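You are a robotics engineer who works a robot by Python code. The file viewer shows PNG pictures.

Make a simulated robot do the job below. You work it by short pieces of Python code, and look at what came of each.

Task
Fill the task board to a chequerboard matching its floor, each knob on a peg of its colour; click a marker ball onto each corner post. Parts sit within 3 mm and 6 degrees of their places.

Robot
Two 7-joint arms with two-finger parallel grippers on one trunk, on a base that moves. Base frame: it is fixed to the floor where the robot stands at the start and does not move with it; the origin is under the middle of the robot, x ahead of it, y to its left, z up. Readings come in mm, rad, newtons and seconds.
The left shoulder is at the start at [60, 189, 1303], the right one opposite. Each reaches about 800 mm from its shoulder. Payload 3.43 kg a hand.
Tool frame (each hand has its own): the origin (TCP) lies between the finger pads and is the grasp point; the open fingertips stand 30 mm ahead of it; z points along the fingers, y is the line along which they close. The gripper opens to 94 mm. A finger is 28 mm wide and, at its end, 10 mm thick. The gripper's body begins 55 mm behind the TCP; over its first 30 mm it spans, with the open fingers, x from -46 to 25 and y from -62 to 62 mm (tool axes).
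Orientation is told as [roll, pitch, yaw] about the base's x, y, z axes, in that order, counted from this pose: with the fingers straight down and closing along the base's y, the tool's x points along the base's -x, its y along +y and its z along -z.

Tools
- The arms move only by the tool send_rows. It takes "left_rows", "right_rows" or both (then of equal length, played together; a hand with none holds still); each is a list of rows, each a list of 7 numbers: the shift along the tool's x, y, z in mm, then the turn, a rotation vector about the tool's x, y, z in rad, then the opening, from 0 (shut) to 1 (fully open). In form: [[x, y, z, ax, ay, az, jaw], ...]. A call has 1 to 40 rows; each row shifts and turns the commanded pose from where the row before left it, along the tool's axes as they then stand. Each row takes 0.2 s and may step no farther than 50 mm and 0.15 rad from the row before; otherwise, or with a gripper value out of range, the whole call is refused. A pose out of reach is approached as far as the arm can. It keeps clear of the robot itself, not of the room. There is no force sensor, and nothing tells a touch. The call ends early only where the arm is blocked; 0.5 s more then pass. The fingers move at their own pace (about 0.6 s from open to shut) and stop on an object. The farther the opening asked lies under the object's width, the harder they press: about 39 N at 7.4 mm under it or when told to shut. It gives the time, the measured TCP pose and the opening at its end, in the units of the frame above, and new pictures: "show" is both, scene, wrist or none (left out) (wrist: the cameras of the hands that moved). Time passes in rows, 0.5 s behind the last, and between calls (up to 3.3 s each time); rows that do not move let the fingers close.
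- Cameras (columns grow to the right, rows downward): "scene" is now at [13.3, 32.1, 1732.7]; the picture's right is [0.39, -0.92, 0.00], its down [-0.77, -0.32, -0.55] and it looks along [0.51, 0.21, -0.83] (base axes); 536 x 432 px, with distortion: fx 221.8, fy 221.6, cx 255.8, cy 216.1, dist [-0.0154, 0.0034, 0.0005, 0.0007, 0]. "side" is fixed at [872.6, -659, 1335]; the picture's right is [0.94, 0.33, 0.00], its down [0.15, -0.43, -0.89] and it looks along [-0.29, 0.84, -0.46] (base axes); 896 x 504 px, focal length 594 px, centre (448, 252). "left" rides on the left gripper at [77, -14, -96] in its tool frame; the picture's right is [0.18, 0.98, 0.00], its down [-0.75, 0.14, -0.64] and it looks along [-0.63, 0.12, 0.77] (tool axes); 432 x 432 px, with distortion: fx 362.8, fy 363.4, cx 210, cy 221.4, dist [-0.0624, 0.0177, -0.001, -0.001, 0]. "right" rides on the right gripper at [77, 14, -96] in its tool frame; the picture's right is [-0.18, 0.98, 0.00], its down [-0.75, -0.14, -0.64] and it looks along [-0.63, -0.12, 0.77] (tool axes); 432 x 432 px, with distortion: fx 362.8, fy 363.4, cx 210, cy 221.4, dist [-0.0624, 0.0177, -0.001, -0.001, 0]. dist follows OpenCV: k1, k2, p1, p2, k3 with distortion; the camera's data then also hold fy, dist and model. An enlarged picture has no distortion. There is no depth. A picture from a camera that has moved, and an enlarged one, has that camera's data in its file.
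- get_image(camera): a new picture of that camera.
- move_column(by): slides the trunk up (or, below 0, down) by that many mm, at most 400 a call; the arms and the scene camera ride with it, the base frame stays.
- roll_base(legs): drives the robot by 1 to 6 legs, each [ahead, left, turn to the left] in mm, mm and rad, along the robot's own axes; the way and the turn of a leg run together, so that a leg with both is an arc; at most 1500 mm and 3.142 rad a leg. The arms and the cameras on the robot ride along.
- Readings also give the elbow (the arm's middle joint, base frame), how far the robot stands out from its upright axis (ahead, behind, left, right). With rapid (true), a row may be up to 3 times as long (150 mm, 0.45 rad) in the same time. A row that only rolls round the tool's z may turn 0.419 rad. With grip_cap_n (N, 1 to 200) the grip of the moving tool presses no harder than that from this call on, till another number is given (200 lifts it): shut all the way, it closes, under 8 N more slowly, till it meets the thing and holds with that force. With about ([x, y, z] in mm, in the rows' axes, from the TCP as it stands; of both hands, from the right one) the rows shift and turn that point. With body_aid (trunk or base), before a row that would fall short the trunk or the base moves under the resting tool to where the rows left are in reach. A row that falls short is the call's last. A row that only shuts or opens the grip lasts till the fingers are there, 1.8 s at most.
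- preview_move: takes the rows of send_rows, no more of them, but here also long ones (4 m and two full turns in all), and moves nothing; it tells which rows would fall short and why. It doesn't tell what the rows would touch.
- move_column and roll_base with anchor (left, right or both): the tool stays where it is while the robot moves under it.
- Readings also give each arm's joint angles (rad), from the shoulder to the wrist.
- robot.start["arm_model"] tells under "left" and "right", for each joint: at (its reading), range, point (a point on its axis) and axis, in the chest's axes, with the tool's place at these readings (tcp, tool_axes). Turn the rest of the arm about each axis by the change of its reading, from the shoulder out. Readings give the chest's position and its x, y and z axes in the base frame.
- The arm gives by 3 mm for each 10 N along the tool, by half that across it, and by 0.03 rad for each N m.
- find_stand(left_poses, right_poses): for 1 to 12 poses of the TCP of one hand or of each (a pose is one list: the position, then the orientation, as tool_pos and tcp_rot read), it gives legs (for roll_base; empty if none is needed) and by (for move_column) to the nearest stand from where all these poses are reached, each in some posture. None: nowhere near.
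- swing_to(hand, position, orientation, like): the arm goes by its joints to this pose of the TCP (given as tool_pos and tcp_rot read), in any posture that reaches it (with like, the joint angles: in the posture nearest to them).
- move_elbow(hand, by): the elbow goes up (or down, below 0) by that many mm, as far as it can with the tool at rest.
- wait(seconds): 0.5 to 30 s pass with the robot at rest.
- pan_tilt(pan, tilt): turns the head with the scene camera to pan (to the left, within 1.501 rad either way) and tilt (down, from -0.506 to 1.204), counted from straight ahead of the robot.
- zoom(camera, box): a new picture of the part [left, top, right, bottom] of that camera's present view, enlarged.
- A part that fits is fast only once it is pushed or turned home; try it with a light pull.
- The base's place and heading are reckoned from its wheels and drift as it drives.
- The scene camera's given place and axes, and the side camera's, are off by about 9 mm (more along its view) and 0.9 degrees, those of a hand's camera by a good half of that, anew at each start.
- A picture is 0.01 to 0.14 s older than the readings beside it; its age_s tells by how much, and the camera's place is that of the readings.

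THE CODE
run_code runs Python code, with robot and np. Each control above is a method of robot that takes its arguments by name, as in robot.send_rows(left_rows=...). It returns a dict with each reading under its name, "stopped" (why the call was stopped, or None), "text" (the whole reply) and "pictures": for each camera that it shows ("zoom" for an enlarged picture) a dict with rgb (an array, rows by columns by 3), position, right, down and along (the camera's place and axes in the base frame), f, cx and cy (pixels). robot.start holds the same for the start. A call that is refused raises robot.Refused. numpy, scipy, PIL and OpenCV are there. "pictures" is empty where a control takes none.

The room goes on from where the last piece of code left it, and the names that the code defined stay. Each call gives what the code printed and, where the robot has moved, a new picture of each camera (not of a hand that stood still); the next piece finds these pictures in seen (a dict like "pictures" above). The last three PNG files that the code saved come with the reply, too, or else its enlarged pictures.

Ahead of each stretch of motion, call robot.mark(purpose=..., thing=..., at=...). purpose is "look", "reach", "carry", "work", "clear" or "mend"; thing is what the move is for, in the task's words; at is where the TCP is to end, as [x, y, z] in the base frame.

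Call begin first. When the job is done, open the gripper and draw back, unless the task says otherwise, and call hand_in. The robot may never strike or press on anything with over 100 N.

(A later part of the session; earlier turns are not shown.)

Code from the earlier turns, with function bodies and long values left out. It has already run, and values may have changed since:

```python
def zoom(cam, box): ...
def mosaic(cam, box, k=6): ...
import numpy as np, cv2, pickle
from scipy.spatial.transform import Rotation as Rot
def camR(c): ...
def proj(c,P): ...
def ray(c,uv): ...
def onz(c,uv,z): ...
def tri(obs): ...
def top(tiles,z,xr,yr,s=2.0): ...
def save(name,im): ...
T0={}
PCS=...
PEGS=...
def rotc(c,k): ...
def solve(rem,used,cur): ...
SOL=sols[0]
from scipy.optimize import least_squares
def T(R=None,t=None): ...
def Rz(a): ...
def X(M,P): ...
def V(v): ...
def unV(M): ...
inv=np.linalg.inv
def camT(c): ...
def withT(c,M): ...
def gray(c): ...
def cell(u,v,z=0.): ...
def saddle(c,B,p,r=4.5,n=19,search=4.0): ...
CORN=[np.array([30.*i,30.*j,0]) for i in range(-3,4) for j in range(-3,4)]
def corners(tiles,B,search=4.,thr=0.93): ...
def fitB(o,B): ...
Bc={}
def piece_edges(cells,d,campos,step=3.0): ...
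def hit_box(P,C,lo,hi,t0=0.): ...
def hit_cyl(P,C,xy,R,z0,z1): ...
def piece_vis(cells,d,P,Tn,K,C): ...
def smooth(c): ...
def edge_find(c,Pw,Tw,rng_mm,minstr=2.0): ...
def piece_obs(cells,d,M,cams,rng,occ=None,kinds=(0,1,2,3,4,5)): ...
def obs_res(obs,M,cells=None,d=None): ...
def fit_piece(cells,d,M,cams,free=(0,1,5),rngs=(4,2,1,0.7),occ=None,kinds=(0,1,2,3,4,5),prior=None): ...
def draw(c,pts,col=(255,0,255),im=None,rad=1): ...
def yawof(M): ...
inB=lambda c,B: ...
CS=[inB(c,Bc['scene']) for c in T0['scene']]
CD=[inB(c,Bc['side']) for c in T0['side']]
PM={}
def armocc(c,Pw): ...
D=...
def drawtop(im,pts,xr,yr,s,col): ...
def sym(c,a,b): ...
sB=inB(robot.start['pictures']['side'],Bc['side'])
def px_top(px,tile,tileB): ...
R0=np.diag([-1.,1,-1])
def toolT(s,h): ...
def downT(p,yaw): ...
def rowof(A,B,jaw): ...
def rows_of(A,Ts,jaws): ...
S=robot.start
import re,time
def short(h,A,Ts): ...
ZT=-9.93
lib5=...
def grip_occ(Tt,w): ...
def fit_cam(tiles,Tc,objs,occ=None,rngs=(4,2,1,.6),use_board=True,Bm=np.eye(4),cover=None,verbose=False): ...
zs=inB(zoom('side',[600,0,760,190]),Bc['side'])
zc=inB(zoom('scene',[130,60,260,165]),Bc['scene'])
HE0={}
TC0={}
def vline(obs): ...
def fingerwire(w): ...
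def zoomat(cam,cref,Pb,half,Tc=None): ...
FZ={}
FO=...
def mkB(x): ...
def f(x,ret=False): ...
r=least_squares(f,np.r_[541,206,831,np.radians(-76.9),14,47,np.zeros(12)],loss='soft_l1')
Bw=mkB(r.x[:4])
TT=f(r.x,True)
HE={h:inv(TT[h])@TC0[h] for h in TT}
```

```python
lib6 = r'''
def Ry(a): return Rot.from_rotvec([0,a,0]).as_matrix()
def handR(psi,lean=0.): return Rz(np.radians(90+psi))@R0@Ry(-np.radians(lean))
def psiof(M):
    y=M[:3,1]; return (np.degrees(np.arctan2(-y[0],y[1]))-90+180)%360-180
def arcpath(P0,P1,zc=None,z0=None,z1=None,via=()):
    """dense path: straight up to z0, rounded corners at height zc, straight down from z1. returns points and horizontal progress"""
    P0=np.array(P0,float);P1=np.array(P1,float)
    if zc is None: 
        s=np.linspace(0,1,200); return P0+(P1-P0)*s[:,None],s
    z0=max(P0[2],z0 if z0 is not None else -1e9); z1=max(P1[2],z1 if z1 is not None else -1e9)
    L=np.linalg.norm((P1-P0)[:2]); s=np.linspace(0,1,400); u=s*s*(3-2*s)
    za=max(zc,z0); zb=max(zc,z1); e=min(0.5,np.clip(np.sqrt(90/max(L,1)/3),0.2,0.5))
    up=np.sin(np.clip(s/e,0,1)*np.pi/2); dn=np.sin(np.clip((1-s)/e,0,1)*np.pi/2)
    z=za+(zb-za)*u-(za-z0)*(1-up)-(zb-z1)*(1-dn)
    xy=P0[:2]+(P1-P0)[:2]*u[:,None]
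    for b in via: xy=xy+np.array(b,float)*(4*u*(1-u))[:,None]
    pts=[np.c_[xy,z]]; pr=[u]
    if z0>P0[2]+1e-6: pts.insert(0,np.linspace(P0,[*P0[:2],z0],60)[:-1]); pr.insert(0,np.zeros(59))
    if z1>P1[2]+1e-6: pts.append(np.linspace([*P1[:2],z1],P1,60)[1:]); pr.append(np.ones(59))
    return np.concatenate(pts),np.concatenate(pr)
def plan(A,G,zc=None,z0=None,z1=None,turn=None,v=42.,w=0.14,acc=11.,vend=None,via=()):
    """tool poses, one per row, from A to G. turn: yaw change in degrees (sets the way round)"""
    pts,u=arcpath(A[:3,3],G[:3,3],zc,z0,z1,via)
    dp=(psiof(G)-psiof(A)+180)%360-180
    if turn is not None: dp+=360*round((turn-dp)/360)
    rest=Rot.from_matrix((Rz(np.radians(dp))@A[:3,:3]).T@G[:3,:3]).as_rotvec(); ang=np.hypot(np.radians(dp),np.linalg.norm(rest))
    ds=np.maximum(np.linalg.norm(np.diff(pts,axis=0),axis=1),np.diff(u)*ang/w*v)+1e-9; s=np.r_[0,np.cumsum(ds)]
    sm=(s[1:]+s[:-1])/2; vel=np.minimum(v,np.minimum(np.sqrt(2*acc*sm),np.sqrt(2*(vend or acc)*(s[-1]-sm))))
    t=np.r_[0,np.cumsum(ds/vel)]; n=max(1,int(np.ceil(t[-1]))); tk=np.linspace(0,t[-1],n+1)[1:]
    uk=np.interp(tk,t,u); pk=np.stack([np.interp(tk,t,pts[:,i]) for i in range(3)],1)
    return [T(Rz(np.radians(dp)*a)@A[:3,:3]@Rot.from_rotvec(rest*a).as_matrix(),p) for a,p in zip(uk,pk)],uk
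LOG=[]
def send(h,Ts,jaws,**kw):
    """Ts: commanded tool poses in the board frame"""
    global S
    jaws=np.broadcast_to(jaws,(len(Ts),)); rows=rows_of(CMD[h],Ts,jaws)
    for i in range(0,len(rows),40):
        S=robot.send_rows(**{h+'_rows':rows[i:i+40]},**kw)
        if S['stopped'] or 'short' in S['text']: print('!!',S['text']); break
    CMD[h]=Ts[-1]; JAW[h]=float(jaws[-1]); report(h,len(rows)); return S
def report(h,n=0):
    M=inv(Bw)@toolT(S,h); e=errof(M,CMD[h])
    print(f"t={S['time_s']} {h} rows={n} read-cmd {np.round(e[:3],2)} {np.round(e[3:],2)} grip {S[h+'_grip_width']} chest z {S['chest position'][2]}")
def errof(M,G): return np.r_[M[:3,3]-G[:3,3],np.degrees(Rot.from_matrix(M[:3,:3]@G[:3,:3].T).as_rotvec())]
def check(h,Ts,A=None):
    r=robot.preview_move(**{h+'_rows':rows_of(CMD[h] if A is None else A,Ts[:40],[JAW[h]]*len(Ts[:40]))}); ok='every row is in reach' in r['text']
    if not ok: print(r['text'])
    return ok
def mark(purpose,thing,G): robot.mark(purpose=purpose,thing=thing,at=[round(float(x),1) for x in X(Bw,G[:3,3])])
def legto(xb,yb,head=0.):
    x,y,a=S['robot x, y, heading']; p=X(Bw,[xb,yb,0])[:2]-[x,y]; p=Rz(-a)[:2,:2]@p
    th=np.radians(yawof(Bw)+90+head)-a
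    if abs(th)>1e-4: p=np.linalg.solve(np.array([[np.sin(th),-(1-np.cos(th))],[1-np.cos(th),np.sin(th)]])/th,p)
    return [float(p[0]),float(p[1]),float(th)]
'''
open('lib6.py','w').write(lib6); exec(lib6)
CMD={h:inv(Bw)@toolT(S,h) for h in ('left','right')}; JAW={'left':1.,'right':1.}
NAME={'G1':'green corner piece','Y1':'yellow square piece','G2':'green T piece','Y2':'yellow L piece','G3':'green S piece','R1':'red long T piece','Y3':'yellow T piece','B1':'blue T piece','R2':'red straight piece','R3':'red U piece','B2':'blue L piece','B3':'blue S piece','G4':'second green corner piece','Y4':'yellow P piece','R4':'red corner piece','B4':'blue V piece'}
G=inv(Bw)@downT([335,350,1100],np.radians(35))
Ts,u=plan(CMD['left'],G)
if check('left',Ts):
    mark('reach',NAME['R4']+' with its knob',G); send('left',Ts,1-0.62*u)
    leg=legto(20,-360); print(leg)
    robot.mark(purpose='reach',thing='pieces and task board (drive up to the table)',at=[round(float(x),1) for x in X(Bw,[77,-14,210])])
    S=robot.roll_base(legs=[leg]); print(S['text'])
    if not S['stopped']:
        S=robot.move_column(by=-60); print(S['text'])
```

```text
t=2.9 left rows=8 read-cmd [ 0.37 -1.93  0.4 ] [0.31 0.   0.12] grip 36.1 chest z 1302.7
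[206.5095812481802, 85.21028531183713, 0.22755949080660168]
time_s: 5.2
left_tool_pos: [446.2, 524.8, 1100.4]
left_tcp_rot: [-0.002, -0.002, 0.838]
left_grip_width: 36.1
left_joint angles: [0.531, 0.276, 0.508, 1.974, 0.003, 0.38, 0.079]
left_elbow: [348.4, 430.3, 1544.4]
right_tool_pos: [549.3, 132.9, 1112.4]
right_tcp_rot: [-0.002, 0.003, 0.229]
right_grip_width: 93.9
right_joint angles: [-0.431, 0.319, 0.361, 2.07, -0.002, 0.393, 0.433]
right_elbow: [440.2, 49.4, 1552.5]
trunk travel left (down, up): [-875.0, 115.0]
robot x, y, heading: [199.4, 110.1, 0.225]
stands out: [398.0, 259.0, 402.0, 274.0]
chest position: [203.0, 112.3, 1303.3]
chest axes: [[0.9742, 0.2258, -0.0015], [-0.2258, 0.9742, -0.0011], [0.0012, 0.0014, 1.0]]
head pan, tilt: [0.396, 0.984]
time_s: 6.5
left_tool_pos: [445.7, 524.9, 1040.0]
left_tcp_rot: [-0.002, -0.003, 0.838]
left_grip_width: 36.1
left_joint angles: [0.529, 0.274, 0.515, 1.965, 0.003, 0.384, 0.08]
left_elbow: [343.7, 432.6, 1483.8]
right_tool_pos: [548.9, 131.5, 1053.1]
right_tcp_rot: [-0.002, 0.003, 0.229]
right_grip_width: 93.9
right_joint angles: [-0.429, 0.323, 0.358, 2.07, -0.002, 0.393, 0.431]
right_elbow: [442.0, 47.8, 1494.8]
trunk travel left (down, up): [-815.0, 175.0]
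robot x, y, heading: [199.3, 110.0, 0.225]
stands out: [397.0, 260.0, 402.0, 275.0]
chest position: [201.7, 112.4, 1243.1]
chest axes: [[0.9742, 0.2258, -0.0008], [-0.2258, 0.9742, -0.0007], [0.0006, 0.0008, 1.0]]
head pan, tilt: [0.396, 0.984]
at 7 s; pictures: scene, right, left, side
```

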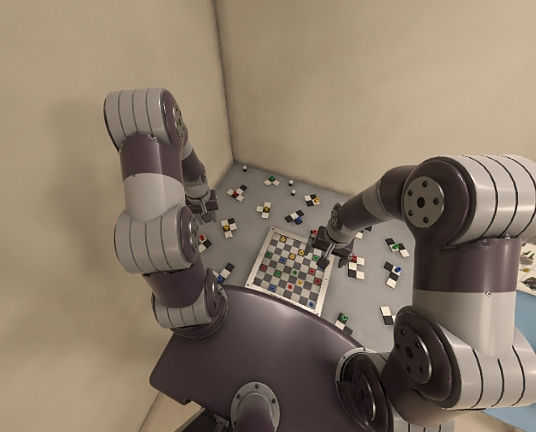

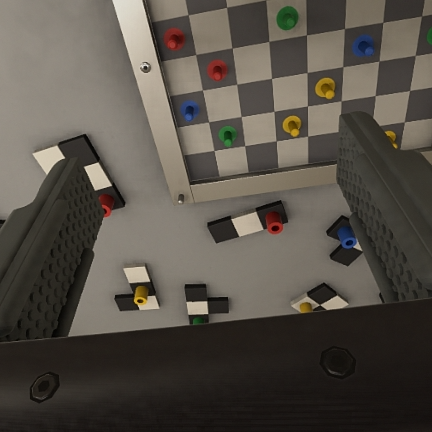

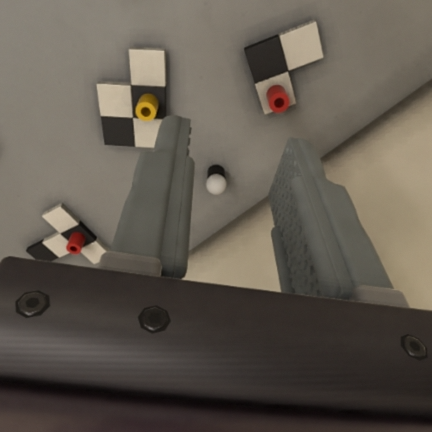

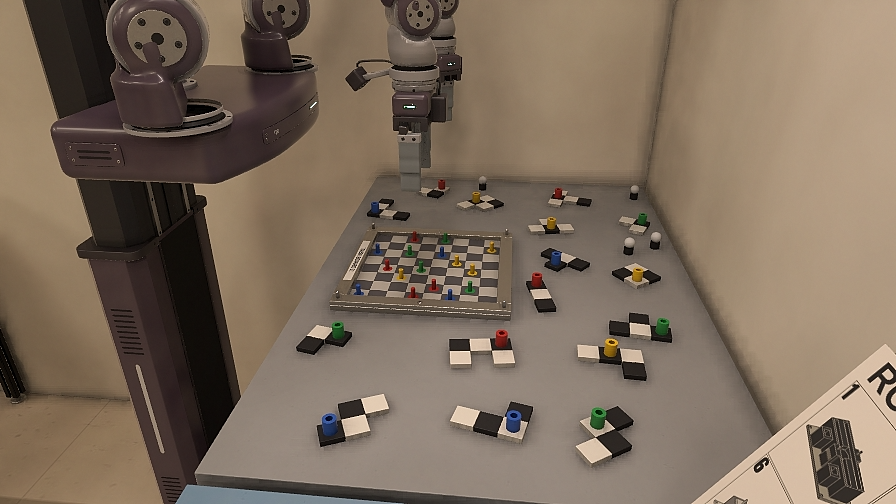

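```python
lib7 = r'''
def tiles_of(h,k=2.5,box=(0,0,432,335)):
    w=432/k; nx=int(np.ceil((box[2]-box[0])/w)); ny=int(np.ceil((box[3]-box[1])/w))
    return [zoom(h,[x0,y0,x0+w,y0+w]) for x0 in np.linspace(box[0],box[2]-w,nx) for y0 in np.linspace(box[1],box[3]-w,ny)]
def cells_of(n): return PCS[n]['c']
def target(n):
    pg,k,_=SOL[n]; return T(Rz(k*np.pi/2),cell(*pg))
def piece_occ(n,M):
    Mi=inv(M)
    def occ(c,Pw):
        P=X(Mi,Pw); C=X(Mi,c['position']); o=hit_cyl(P,C,np.zeros(2),10,7,28)
        for u,v in cells_of(n): o|=hit_box(P,C,np.array([30*u-17,30*v-17,-1.]),np.array([30*u+17,30*v+17,8.5]))
        return o
    return occ
def both(*fs):
    def occ(c,P):
        o=np.zeros(len(P),bool)
        for f in fs:
            if f is not None: o|=f(c,P)
        return o
    return occ
def board_occ(c,Pw):
    """frame, pegs and the knobs of placed pieces"""
    C=c['position']; o=np.zeros(len(Pw),bool)
    for lo,hi in (((-143,-143,-10),(143,-121,8.5)),((-143,121,-10),(143,143,8.5)),((-143,-143,-10),(-121,143,8.5)),((121,-143,-10),(143,143,8.5))):
        o|=hit_box(Pw,C,np.array(lo,float),np.array(hi,float),t0=1.5)
    done={SOL[n][0] for n in PLACED}
    near=np.abs(Pw[:,:2]).max(1)<200
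    if near.any():
        Q=Pw[near]; q=np.zeros(len(Q),bool)
        for pg in PEGS:
            xy=cell(*pg)[:2]; far=np.linalg.norm(Q[:,:2]-xy,axis=1)>10.5
            q|=far&hit_cyl(Q,C,xy,10 if pg in done else 4.5,0,27.5 if pg in done else 19)
        o[near]|=q
    return o
def covered(p):
    cs={c for n in PLACED for c in SOL[n][2]}; u,v=int(round(p[0]/30+4)),int(round(p[1]/30+4))
    return any((u+a,v+b) in cs for a in(-1,0) for b in(-1,0))
def piece_vis(cells,d,P,Tn,K,C):
    N=np.stack([Tn[:,1],-Tn[:,0],0*Tn[:,0]],1); D_=C-P; D_/=np.linalg.norm(D_,axis=1,keepdims=True)
    facing=(N*D_).sum(1); ok=np.ones(len(P),bool)
    ok&=~((K==2)&(facing<0.25)); ok&=~((K==1)&(facing>-0.03)); ok&=~((K==3)&(facing>0.0))
    ok&=~((K<3)&hit_cyl(P,C,np.zeros(2),d['R']+2,d['th'],d['H']+1))
    for (u,v) in cells:
        ok&=~((K==2)&hit_box(P+N*1.5,C,np.array([30*u-15,30*v-15,0.]),np.array([30*u+15,30*v+15,d['th']+1])))
    return ok
def kinds_of(n): return (0,3,4) if n in PLACED else (0,1,2,3,4,5)
def fit_cam(tiles,Tc,names,occ=None,rngs=(4,2,1,.6),verbose=False,wr=2.):
    for rng in rngs:
        cs=[withT(c,Tc) for c in tiles]; ob=[]
        for n in names:
            M=PM[n]
            for o in piece_obs(cells_of(n),D,M,cs,rng,both(occ,board_occ),kinds_of(n)): ob.append((o['c'],X(M,o['P']),o['uv'],o['n'],o['sc']))
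        co=[]
        for c in cs:
            h,w=c['rgb'].shape[:2]; uv=proj(c,np.array(CORN))
            for p,u in zip(CORN,uv):
                if not(0<u[0]<w and 0<u[1]<h) or covered(p) or (p-c['position'])@c['along']<30: continue
                if occ is not None and occ(c,p+np.array([[3,3,0],[3,-3,0],[-3,3,0],[-3,-3,0.]])).any(): continue
                q,s=saddle(c,np.eye(4),p,r=3.5,search=max(1.,rng))
                if q is not None and s>0.93: co.append((c,p,q,c['f']/((p-c['position'])@c['along'])))
        if not ob and not co: return Tc,dict(n=0,nc=0,med=9,sd=9)
        ctr=np.mean([o[1].mean(0) for o in ob]+[o[1] for o in co],0); Tm=T(None,ctr)
        def mk(v): return Tm@V(v)@inv(Tm)
        def f(v):
            G=mk(v); r=[((proj(c,X(G,P))-uv)*n).sum(1)/sc for c,P,uv,n,sc in ob]
            r+=[3*(proj(c,X(G,P))-uv)/sc for c,P,uv,sc in co]
            return np.concatenate(r+[v*np.array([.02,.02,.02,2,2,2])])
        def g(v): return np.r_[f(v),np.tile(v[3:],20)*(rng>2.5)*30]
        r=least_squares(g,np.zeros(6),loss='cauchy',f_scale=max(.15,rng/5),x_scale=[1,1,1,.01,.01,.01]); Tc=inv(mk(r.x))@Tc
        res=f(r.x)[:-6]
        if verbose: print(rng,len(res),len(co),round(float(np.median(np.abs(res))),3),np.round(r.x,3))
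    return Tc,dict(n=len(res),nc=len(co),med=round(float(np.median(np.abs(res))),3))
CAL=[]
def cached_tiles(h):
    key=(h,S['time_s'])
    if TCACHE.get('key'+h)!=key:
        tl=tiles_of(h)
        for c in tl: smooth(c); gray(c)
        TCACHE['key'+h]=key; TCACHE[h]=tl
    return TCACHE[h]
def locate(h,rngs=(4,2,1,.6),guess=None,held=None,verbose=False,log=True):
    """true tool pose in the board frame, from the hand camera"""
    tl=cached_tiles(h); Tt=(inv(Bw)@toolT(S,h)) if guess is None else guess; w=S[h+'_grip_width']
    names=[n for n in PCS if n not in [v[0] for v in HELD.values() if v]]
    for rr in (rngs[:-2],rngs[-2:]):
        if not rr: continue
        occ=both(grip_occ(Tt,w),piece_occ(HELD[h][0],Tt@HELD[h][1]) if HELD[h] and HELD[h][0] in PCS else None)
        Tc,info=fit_cam(tl,Tt@HE[h],names,occ,rr,verbose); Tt=Tc@inv(HE[h])
    if log: CAL.append(dict(h=h,t=S['time_s'],stand=STAND,Tc=Tc,read=toolT(S,h),given=camT(tl[0]),cmd=CMD[h].copy(),info=info,q=S[h+'_joint angles']))
    e=errof(Tt,CMD[h]); er=errof(Tt,inv(Bw)@toolT(S,h)); print(h,'seen-cmd',np.round(e[:3],2),np.round(e[3:],2),'seen-read',np.round(er[:3],2),np.round(er[3:],2),info)
    return Tt
'''
open('lib7.py','w').write(lib7); exec(lib7)
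PLACED=[]; HELD={'left':None,'right':None}; TCACHE={}; STAND=1
for h in ('left','right'): CMD[h]=inv(Bw)@toolT(S,h)
t0=time.time()
TR=locate('right',rngs=(10,8,6,4,2,1,.6),verbose=True)
TL=locate('left',rngs=(10,8,6,4,2,1,.6),verbose=True,guess=TR@inv(toolT(S,'right'))@toolT(S,'left'))
print(time.time()-t0)
for h,Tt in (('left',TL),('right',TR)):
    Bh=toolT(S,h)@inv(Tt); print(h,np.round(Bh[:3,3],2),np.round(Rot.from_matrix(Bh[:3,:3]).as_euler('xyz',degrees=True),3), np.round(unV(inv(HE0[h])@inv(toolT(S,h))@camT(TCACHE[h][0])),4))
```

```text
10 489 25 0.157 [-1.071e+00 -1.447e+00 -1.800e-02 -2.000e-03 -1.000e-03 -1.000e-03]
8 512 27 0.117 [-0.028 -0.024  0.069  0.     0.001  0.001]
6 527 28 0.096 [-0.005  0.005 -0.013  0.     0.001  0.   ]
4 515 28 0.068 [-0.     0.002 -0.031  0.     0.001 -0.   ]
2 521 29 0.064 [-0.009  0.021 -0.066  0.     0.    -0.   ]
1 577 32 0.07 [ 0.001  0.006 -0.005  0.     0.     0.   ]
0.6 576 32 0.067 [ 0.002 -0.     0.004 -0.    -0.    -0.   ]
right seen-cmd [ 1.    1.25 -0.  ] [ 0.05 -0.03  0.02] seen-read [ 1.    1.25 -0.  ] [ 0.05 -0.03  0.02] {'n': 576, 'nc': 32, 'med': 0.067}
10 402 0 0.334 [-3.840e-01  4.130e-01 -1.143e+00  5.000e-03  5.000e-03  1.000e-03]
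8 377 0 0.242 [ 0.124 -0.094  0.296 -0.001  0.003 -0.   ]
6 378 0 0.192 [ 0.13  -0.101  0.249 -0.001  0.002  0.   ]
4 383 0 0.145 [ 0.088 -0.033  0.006 -0.003 -0.003 -0.001]
2 425 0 0.126 [ 0.033 -0.007 -0.059 -0.002 -0.004 -0.   ]
1 465 0 0.122 [-0.002  0.023 -0.027  0.    -0.    -0.   ]
0.6 468 0 0.113 [ 0.015  0.011 -0.01   0.     0.001  0.   ]
left seen-cmd [0.5  0.71 0.4 ] [ 0.11 -0.18  0.04] seen-read [0.5  0.71 0.4 ] [ 0.11 -0.18  0.04] {'n': 468, 'nc': 0, 'med': 0.113}
15.460259914398193
left [540.53 208.   828.56] [ -0.113   0.183 -76.997] [-1.6410e+00  2.4174e+00  1.9606e+00  2.1000e-03  5.0000e-04 -2.7000e-03]
right [540.44 207.96 830.11] [-5.0000e-02  3.5000e-02 -7.6979e+01] [-9.8910e-01  6.5370e-01  1.4302e+00 -5.0000e-04 -2.4000e-03 -1.5000e-03]
at 7 s; pictures: 189_zoom.png, 190_zoom.png, 191_zoom.png
```

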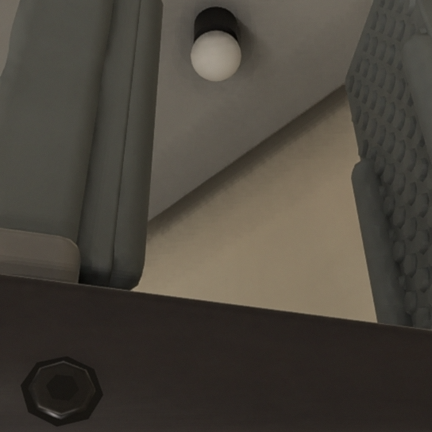

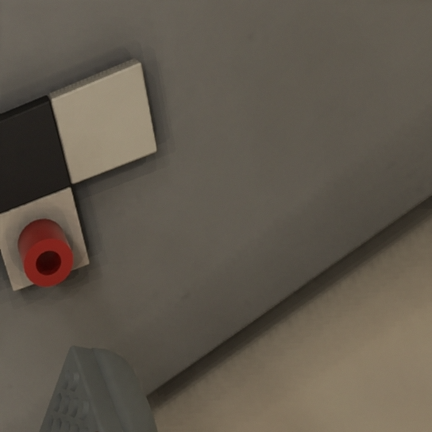

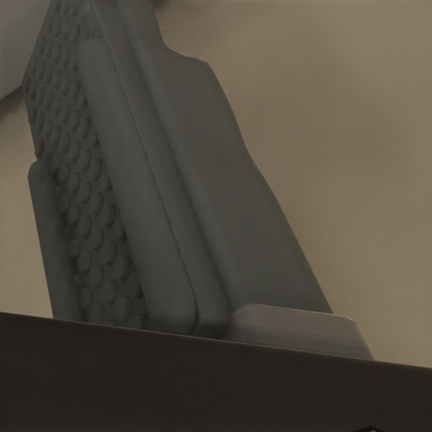

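```python
lib8 = r'''
OPEN=0.36
def graspT(M,psi,lean=0.,clear=2.5):
    R=handR(psi,lean); l=np.radians(lean)
    ztip=D['th']+clear+14*abs(np.sin(l))
    p=M[:3,3]+[0,0,ztip+7*np.cos(l)]
    return T(R,p-23*R[:,2])
def up(M,dz): return T(None,[0,0,dz])@M
def shot(h=None,P=None,half=70,name='a.png'):
    ims=[zoomat('side',sideB(),np.array(P,float),half)['rgb']]
    save(name,ims[0])
def sideB(): return inB(robot.start['pictures']['side'],Bc['side'])
'''
open('lib8.py','w').write(lib8); exec(lib8)
Bw=T(Rz(np.radians(-76.98)),[540.5,208,830.0])
for h in ('left','right'): CMD[h]=inv(Bw)@toolT(S,h)
h='right'; n='R3'
G=graspT(PM[n],20); Ts,u=plan(CMD[h],up(G,27),zc=G[2,3]+70)
if check(h,Ts):
    mark('reach',NAME[n],G); send(h,Ts,1-(1-OPEN)*u)
    Tt=locate(h)
    c=zoomat('side',sideB(),X(Tt,[0,0,25]),50); save('a.png',draw(c,X(Tt,fingerwire(S[h+'_grip_width']+2)),rad=.8))
```

```text
t=10.0 right rows=11 read-cmd [ 1.2  -0.78  0.87] [-0.27  0.08  0.1 ] grip 34.1 chest z 1242.5
right seen-cmd [ 1.01 -0.71  0.27] [-0.22  0.09  0.13] seen-read [-0.19  0.06 -0.6 ] [0.06 0.   0.03] {'n': 172, 'nc': 0, 'med': 0.074}
at 10 s; pictures: scene, right, side, a.png
```

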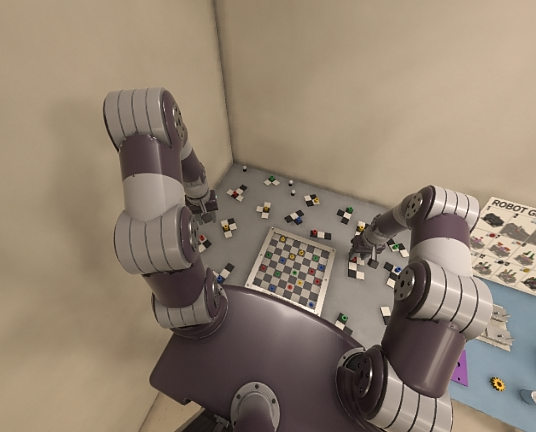

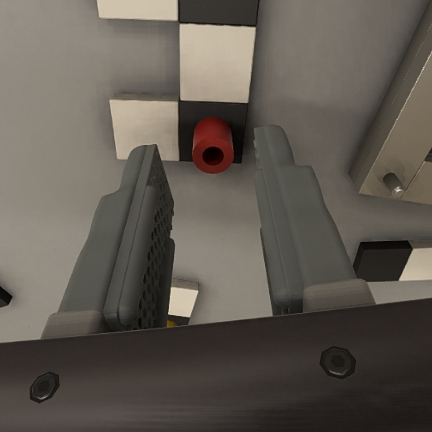

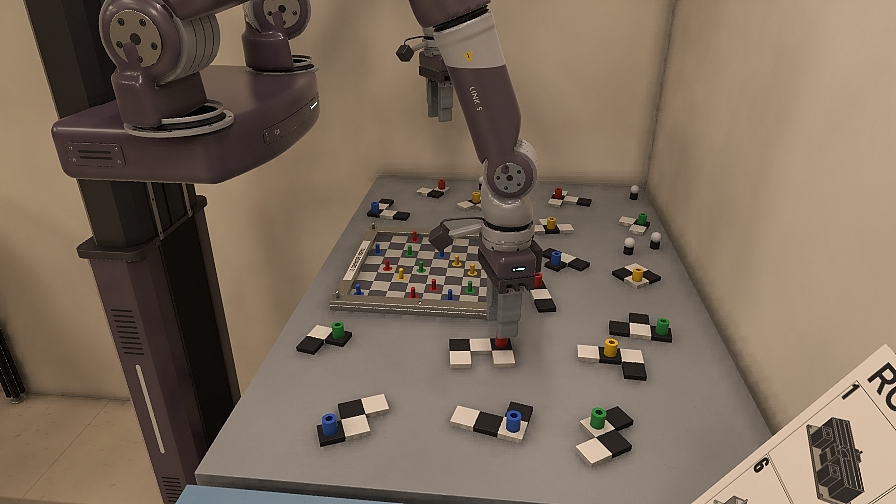

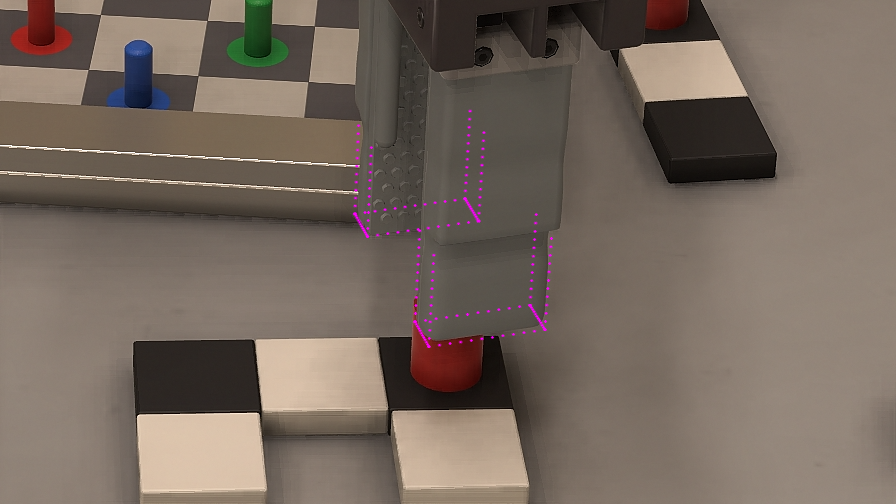

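```python
lib9 = r'''
def corrected(h,Tseen,G):
    """the command that brings the seen tool to G"""
    return T(G[:3,:3]@Tseen[:3,:3].T@CMD[h][:3,:3],CMD[h][:3,3]+G[:3,3]-Tseen[:3,3])
def down(h,Gc,jaw=None,v=14.,acc=7.,lead=0.45,tail=()):
    """straight descent; the sideways part of the way is done first"""
    A=CMD[h]; Ts,u=plan(A,Gc,v=v,acc=acc); k=np.clip(u/lead,0,1); k[-1]=1
    rv=Rot.from_matrix(A[:3,:3].T@Gc[:3,:3]).as_rotvec()
    Ts=[T(A[:3,:3]@Rot.from_rotvec(rv*b).as_matrix(),A[:3,3]+(Gc[:3,3]-A[:3,3])*[b,b,a]) for a,b in zip(u,k)]
    j=[JAW[h] if jaw is None else jaw]*len(Ts)
    return send(h,Ts+[Ts[-1]]*len(tail),j+list(tail))
def side_tiles(M,n=None,half=62):
    P=M[:3,3]+[0,0,6] if n is None else X(M,np.r_[30*(np.max(cells_of(n),0)+np.min(cells_of(n),0))/2,8])
    return [zoomat('side',sideB(),P,half*0.75)]
def see_held(h,Tt,n=None,M=None,rngs=(3,2,1,.6),side=True,show=True):
    """pose of the held piece in the board frame, from the hand camera (at tool pose Tt) and the side camera"""
    n=n or HELD[h][0]; M=Tt@HELD[h][1] if M is None else M
    hc=[withT(c,Tt@HE[h]) for c in cached_tiles(h)]; sd=side_tiles(M,n) if side else []
    occ=both(grip_occ(Tt,S[h+'_grip_width']+1),board_occ)
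    M2,info=fit_piece(cells_of(n),D,M,hc+sd,free=range(6),rngs=rngs,occ=occ,prior=np.array([.03,.03,.03,3,3,1]))
    if show:
        full=zoomat(h,withT(S_pic(h),Tt@HE[h]),X(M2,np.r_[30*np.mean(cells_of(n),0),7]),62); ims=[]
        for c in [full]+sd:
            C=X(inv(M2),c['position']); P,Tn,K=piece_edges(cells_of(n),D,C); v=piece_vis(cells_of(n),D,P,Tn,K,C)&~occ(c,X(M2,P))
            im=draw(c,X(M2,P[v]),rad=.9); ims.append(np.pad(im,((0,504-im.shape[0]),(0,0),(0,0))))
        save('a.png',np.hstack(ims)); blank()
    ns=sum(len(o['P']) for o in info['obs'] if any(o['c'] is s for s in sd))
    return M2,dict(n=info['n'],nside=ns,med=round(info['med'],3),inl=round(info['inl'],2))
def S_pic(h):
    c=dict(robot.start['pictures'][h]); return c
def blank(): pass
def fmt(e): return f"{np.round(e[:3],2)} rot {np.round(e[3:],2)}"
'''
open('lib9.py','w').write(lib9); exec(lib9)
down(h,corrected(h,Tt,G),tail=[0])
Tt=locate(h,guess=None) 
M,info=see_held(h,Tt,n,PM[n],rngs=(5,3,2,1,.6)); print('piece moved',fmt(errof(M,PM[n])),info); print('in hand',np.round(X(inv(Tt),M[:3,3]),2))
```

```text
t=11.5 right rows=5 read-cmd [ 0.42 -0.77  1.44] [-0.05 -0.03 -0.29] grip 15.1 chest z 1242.5
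right seen-cmd [ 0.44 -0.28  0.23] [-0.05 -0.58 -0.96] seen-read [ 0.01  0.49 -1.21] [-0.   -0.54 -0.67] {'n': 114, 'nc': 0, 'med': 0.048}
piece moved [-0.18 -0.19  0.58] rot [ 0.34 -0.16  0.29] {'n': 182, 'nside': 77, 'med': 0.102, 'inl': 0.93}
in hand [ 0.67  0.3  39.25]
at 12 s; pictures: scene, right, side, a.png
```

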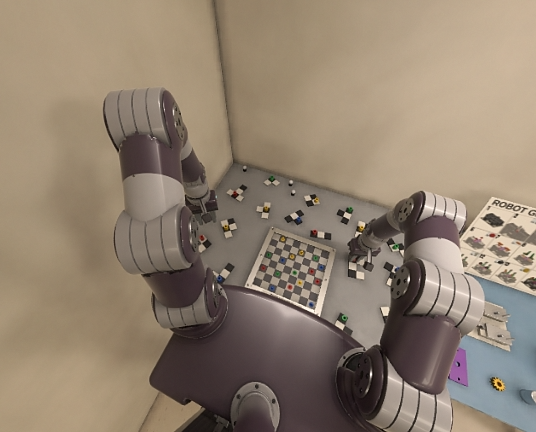

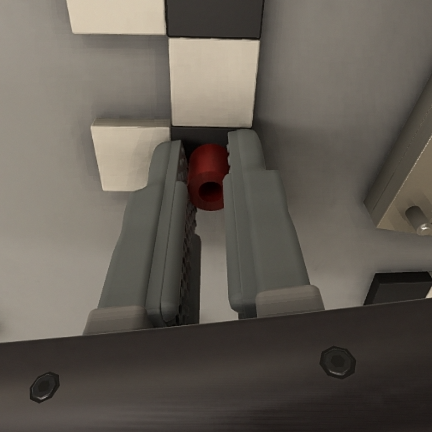

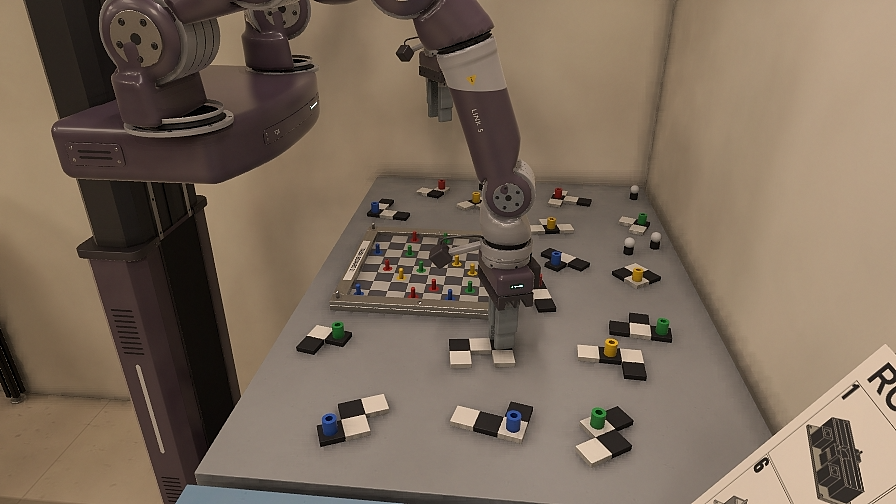

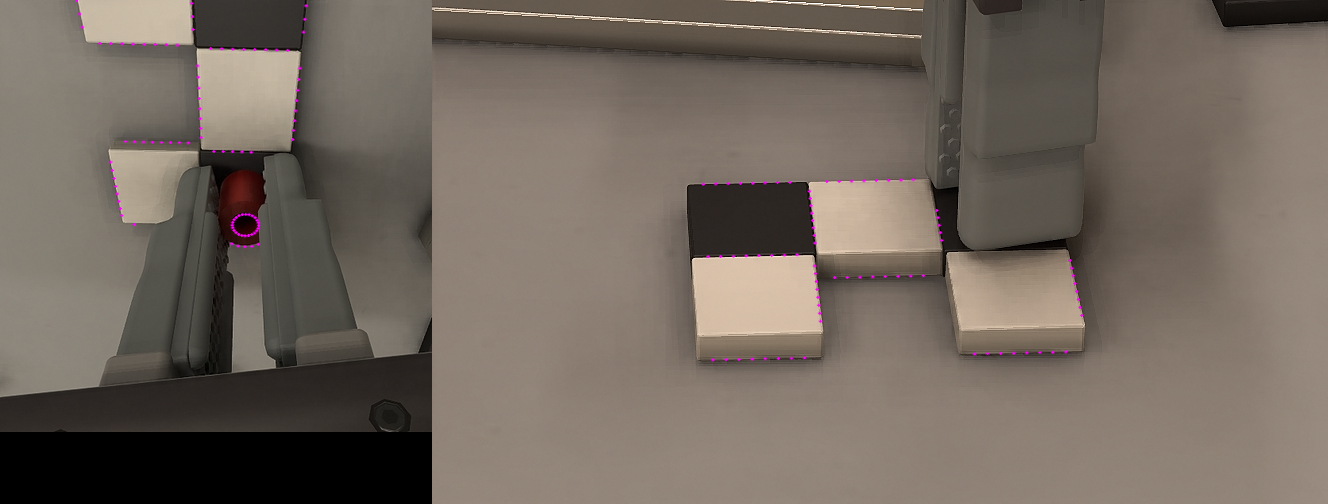

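```python
lib10 = r'''
def joint(h,n=None,M=None,rngs=(3,2,1,.6),show=True,sig_hand=(2.,.03),side=True,rd=(.8,.002)):
    """tool pose and held piece pose in the board frame from hand camera, side camera and the reading"""
    n=n or HELD[h][0]; Tr=inv(Bw)@toolT(S,h)@RB[h]; Tt=Tr.copy(); M=Tt@HELD[h][1] if M is None else M; H0=inv(Tt)@M
    tl=cached_tiles(h); sd=side_tiles(M,n) if side else []; w=S[h+'_grip_width']+1; cells=cells_of(n)
    names=[k for k in PCS if k!=n and k not in [v[0] for v in HELD.values() if v]]
    for rng in rngs:
        cs=[withT(c,Tt@HE[h]) for c in tl]; go=grip_occ(Tt,w); oc=both(go,piece_occ(n,M)); ob=[]; co=[]
        for k in names:
            for o in piece_obs(cells_of(k),D,PM[k],cs,rng,both(oc,board_occ),kinds_of(k)): ob.append((o['c'],X(PM[k],o['P']),o['uv'],o['n'],o['sc']))
        for c in cs:
            hh,ww=c['rgb'].shape[:2]
            for p,u in zip(CORN,proj(c,np.array(CORN))):
                if not(0<u[0]<ww and 0<u[1]<hh) or covered(p) or (p-c['position'])@c['along']<30: continue
                if oc(c,p+np.array([[3,3,0],[3,-3,0],[-3,3,0],[-3,-3,0.]])).any(): continue
                q,s=saddle(c,np.eye(4),p,r=3.5,search=max(1.,rng))
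                if q is not None and s>0.93: co.append((c,p,q,c['f']/((p-c['position'])@c['along'])))
        oh=piece_obs(cells,D,M,cs,rng,go); os_=piece_obs(cells,D,M,sd,rng,both(go,board_occ,placed_occ))
        def parts(v):
            T2=Tt@V(v[:6]); M2=M@V(v[6:]); G=Tt@inv(T2)
            a=[((proj(c,X(G,P))-uv)*nn).sum(1)/sc for c,P,uv,nn,sc in ob]+[4*(proj(c,X(G,P))-uv)/sc for c,P,uv,sc in co]
            pr=np.r_[unV(inv(Tr)@T2)/np.repeat(rd,3),unV(inv(H0)@inv(T2)@M2)/np.repeat(sig_hand,3)]*0.3
            return (np.concatenate(a) if a else np.zeros(0)),obs_res(oh,G@M2),obs_res(os_,M2),pr
        fs=max(.15,rng/5)
        def f(v):
            a,b,c,pr=parts(v); r=np.r_[a,b,c]; return np.r_[np.sign(r)*fs*np.sqrt(np.log1p((r/fs)**2)),pr]
        r=least_squares(f,np.zeros(12),x_scale=[1,1,1,.01,.01,.01]*2,max_nfev=25); a,b,c,pr=parts(r.x); Tt=Tt@V(r.x[:6]); M=M@V(r.x[6:])
    cov=np.linalg.inv(r.jac.T@r.jac)*0.09; sdv=np.sqrt(np.diag(cov))[6:]; md=lambda x:(len(x),round(float(np.median(np.abs(x))),2) if len(x) else None)
    print(f"  joint: static {md(a)} corners {len(co)} hand {md(b)} side {md(c)} sd {np.round(sdv[:3],2)} {np.round(np.degrees(sdv[3:]),2)}; tool-cmd {fmt(errof(Tt,CMD[h]))}; tool-read {fmt(errof(Tt,Tr))}")
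    print(f"  in hand {np.round((inv(Tt)@M)[:3,3],2)} change {fmt(errof(M,Tt@H0))}")
    CAL.append(dict(h=h,t=S['time_s'],stand=STAND,Tc=Tt@HE[h],read=toolT(S,h),given=camT(tl[0]),cmd=CMD[h].copy(),info=dict(n=len(a),nc=len(co),joint=1),q=S[h+'_joint angles']))
    if show:
        full=zoomat(h,withT(S_pic(h),Tt@HE[h]),X(M,np.r_[15*np.mean(cells,0),7]),62); ims=[]; go=grip_occ(Tt,w)
        for c in [full]+sd:
            C=X(inv(M),c['position']); P,Tn,K=piece_edges(cells,D,C); v=piece_vis(cells,D,P,Tn,K,C)&~go(c,X(M,P))
            im=draw(c,X(M,P[v]),rad=.8); ims.append(np.pad(im,((0,504-im.shape[0]),(0,0),(0,0))))
        save('a.png',np.hstack(ims))
    HELD[h]=(n,inv(Tt)@M)
    return Tt,M
def placed_occ(c,Pw):
    o=np.zeros(len(Pw),bool); low=Pw[:,2]<9
    if low.any():
        Q=Pw[low]; q=np.zeros(len(Q),bool)
        for k in PLACED:
            for cc in SOL[k][2]:
                p=cell(*cc); q|=hit_box(Q,c['position'],p-[15,15,1],p+[15,15,7.6],t0=1.5)
        o[low]=q
    return o
def carry(h,turn,z=23.,zc=62.,via=(),bias=(0,0,0),z0=None):
    n,H=HELD[h]; G=up(target(n),z)@inv(H); G[:3,3]-=bias; dz=G[2,3]-z; now=(CMD[h]@H)[2,3]
    Ts,u=plan(CMD[h],G,zc=zc+dz,z0=(now+22 if z0 is None else z0)+dz,z1=36+dz,turn=turn,via=via,vend=7.)
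    if not check(h,Ts): return False
    mark('carry',NAME[n],up(G,-z)); send(h,Ts,0.); return True
'''
open('lib10.py','w').write(lib10); exec(lib10)
RB={'left':np.eye(4),'right':np.eye(4)}
Tt,M=joint(h,n,PM[n],sig_hand=(3,.05)); print('piece moved',fmt(errof(M,PM[n])))
if carry(h,-7.5):
    Tt,M=joint(h); print('piece-target',fmt(errof(M,target(n))))
```

```text
joint: static (9, 0.05) corners 0 hand (105, 0.07) side (78, 0.06) sd [0.38 0.11 0.28] [0.16 0.15 0.13]; tool-cmd [-0.06 -0.58  0.63] rot [-0.07 -0.13 -0.23]; tool-read [-0.48  0.19 -0.81] rot [-0.02 -0.09  0.06]
  in hand [ 0.57  0.07 40.03] change [-0.37 -0.49  1.  ] rot [ 0.07 -0.09  0.69]
piece moved [-0.79 -0.32  0.18] rot [ 0.05 -0.18  0.75]
t=15.2 right rows=16 read-cmd [ 0.82 -2.02 -0.13] [-0.02 -0.29  0.18] grip 15.1 chest z 1242.5
  joint: static (18, 0.08) corners 9 hand (106, 0.11) side (84, 0.06) sd [0.11 0.07 0.11] [0.12 0.13 0.11]; tool-cmd [-0.07 -2.   -0.54] rot [-0.14 -0.22  0.17]; tool-read [-0.89  0.02 -0.41] rot [-0.12  0.06 -0.02]
  in hand [ 2.9e-01 -3.0e-02  4.0e+01] change [0.04 0.29 0.03] rot [ 0.23  0.41 -0.19]
piece-target [ 0.13 -1.8  22.49] rot [ 0.1   0.18 -0.02]
at 15 s; pictures: scene, right, side, a.png
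```

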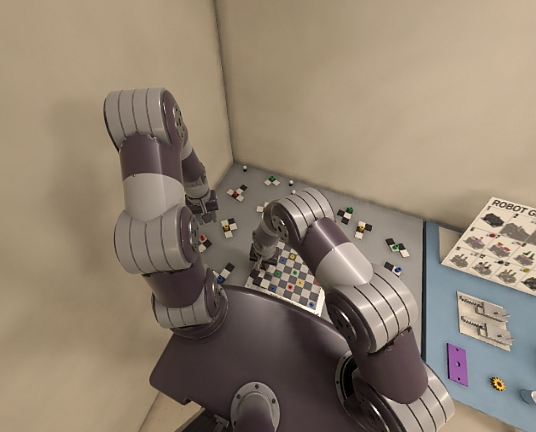

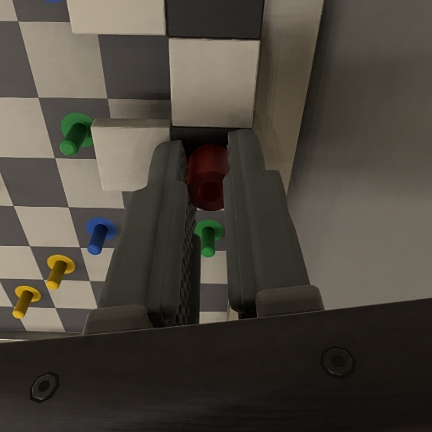

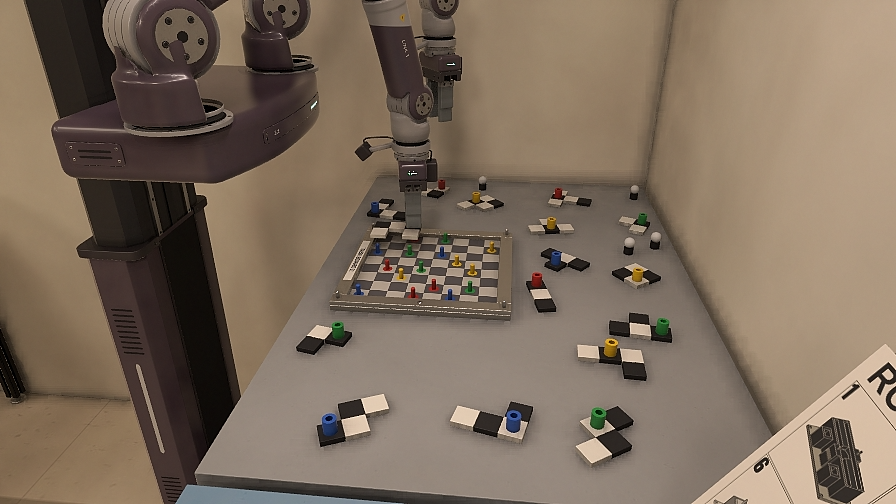

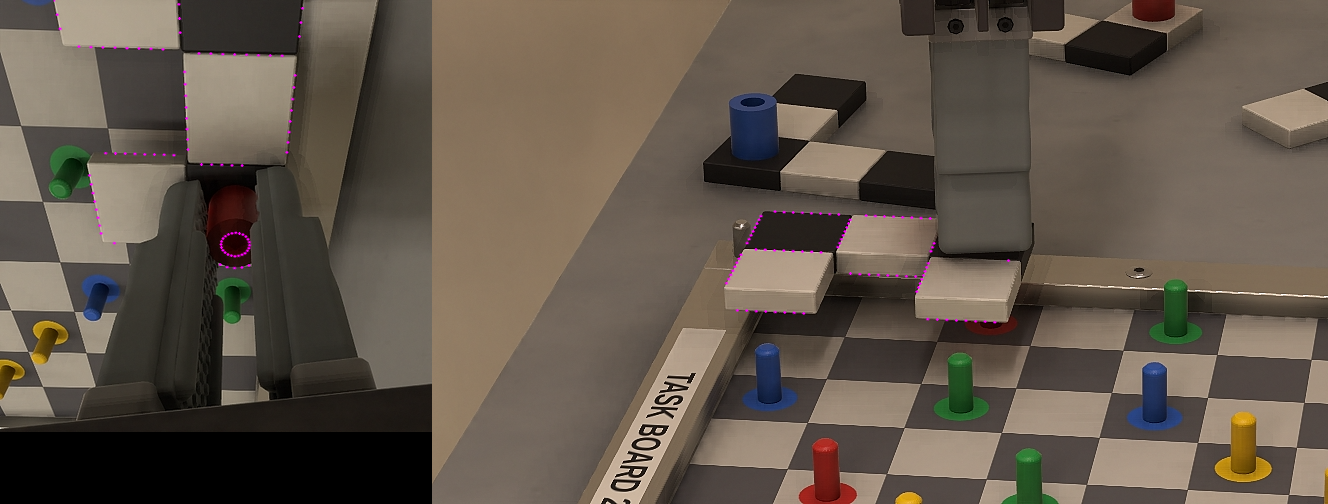

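```python
lib11 = r'''
def aim(h,M,z,gain=1.,tilt=0.):
    """command that brings the held piece (now at M) to its place, z above the floor"""
    n=HELD[h][0]; G=up(target(n),z); e=errof(M,G); rv=-np.radians(e[3:])*[tilt,tilt,gain]; R=Rot.from_rotvec(rv).as_matrix()
    K=(CMD[h]@HELD[h][1])[:3,3]; C=T(R@CMD[h][:3,:3],K+R@(CMD[h][:3,3]-K)); C[:3,3]-=e[:3]*[gain,gain,1]
    return C
def worst(n,M):
    P=np.array([[30*u+a,30*v+b,0] for u,v in cells_of(n) for a in(-15,15) for b in(-15,15)]); d=X(M,P)-X(target(n),P)
    return np.round(np.abs(d[:,:2]).max(0),2),np.round([d[:,2].min(),d[:,2].max()],2)
def tell(n,M): print(n,'piece-target',fmt(errof(M,target(n))),'worst xy, z range',*worst(n,M))
'''
open('lib11.py','w').write(lib11); exec(lib11)
down(h,aim(h,M,11),v=5,acc=3,lead=0.3)
Tt,M=joint(h); tell(n,M)
```

```text
t=16.6 right rows=4 read-cmd [ 0.91 -0.01  0.15] [-0.04 -0.17  0.16] grip 15.1 chest z 1242.5
  joint: static (6, 0.08) corners 3 hand (106, 0.09) side (78, 0.03) sd [0.14 0.07 0.12] [0.13 0.14 0.11]; tool-cmd [-0.1  -1.07 -0.7 ] rot [-0.07 -0.13  0.15]; tool-read [-1.01 -1.06 -0.86] rot [-0.03  0.04 -0.01]
  in hand [4.500e-01 2.000e-02 4.003e+01] change [-0.02 -0.17 -0.03] rot [-0.14 -0.25  0.07]
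R3 piece-target [-0.11  0.81 10.81] rot [0.02 0.02 0.06] worst xy, z range [0.13 0.85] [10.76 10.83]
at 17 s; pictures: scene, right, side, a.png
```

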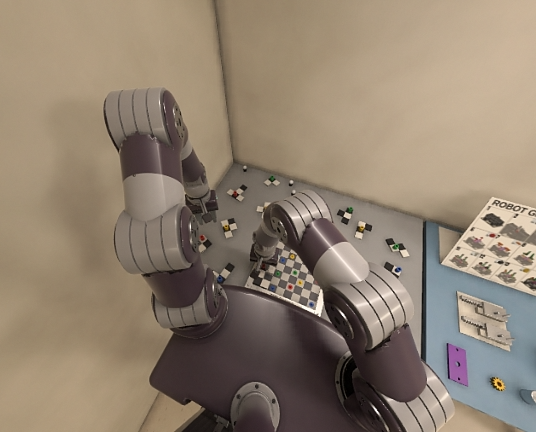

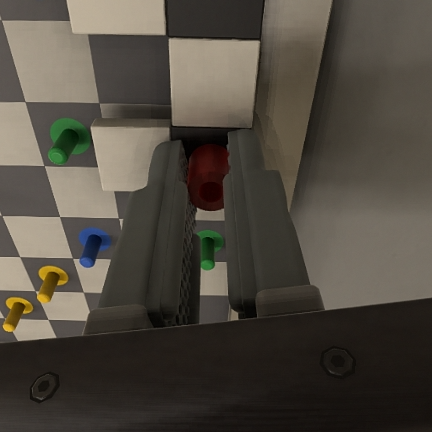

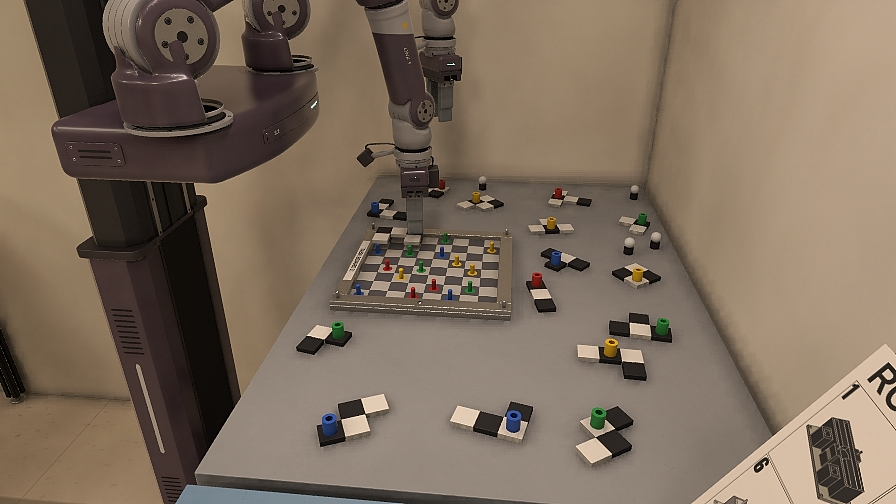

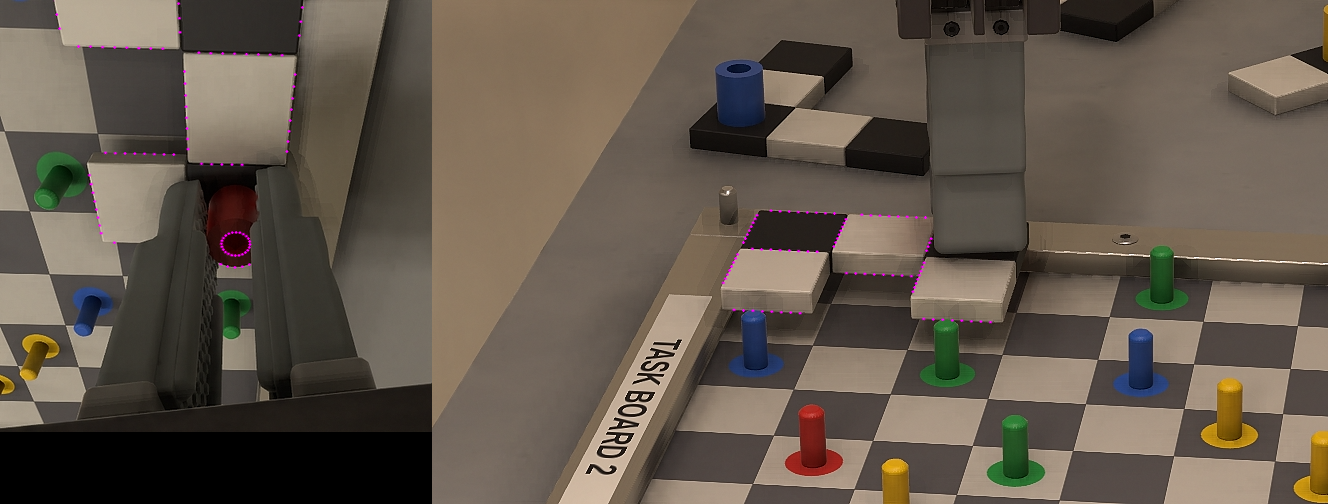

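```python
down(h,aim(h,M,0.2,gain=0.8),v=5,acc=3,lead=0.3)
Tt,M=joint(h); tell(n,M)
```

```text
t=17.7 right rows=4 read-cmd [ 0.84 -0.19 -1.53] [-0.02 -0.29  0.21] grip 15.1 chest z 1242.5
  joint: static (8, 0.07) corners 4 hand (106, 0.17) side (78, 0.1) sd [0.12 0.07 0.15] [0.16 0.17 0.13]; tool-cmd [ 0.02 -0.47 -1.06] rot [-0.01 -0.24  0.23]; tool-read [-0.82 -0.28  0.48] rot [0.01 0.04 0.02]
  in hand [ 5.600e-01 -1.000e-02  3.994e+01] change [ 0.05 -0.11  0.08] rot [-0.32  0.54 -0.17]
R3 piece-target [ 0.22  0.7  -0.07] rot [-0.24  0.45 -0.08] worst xy, z range [0.25 0.72] [-0.49  0.36]
at 18 s; pictures: scene, right, side, a.png
```

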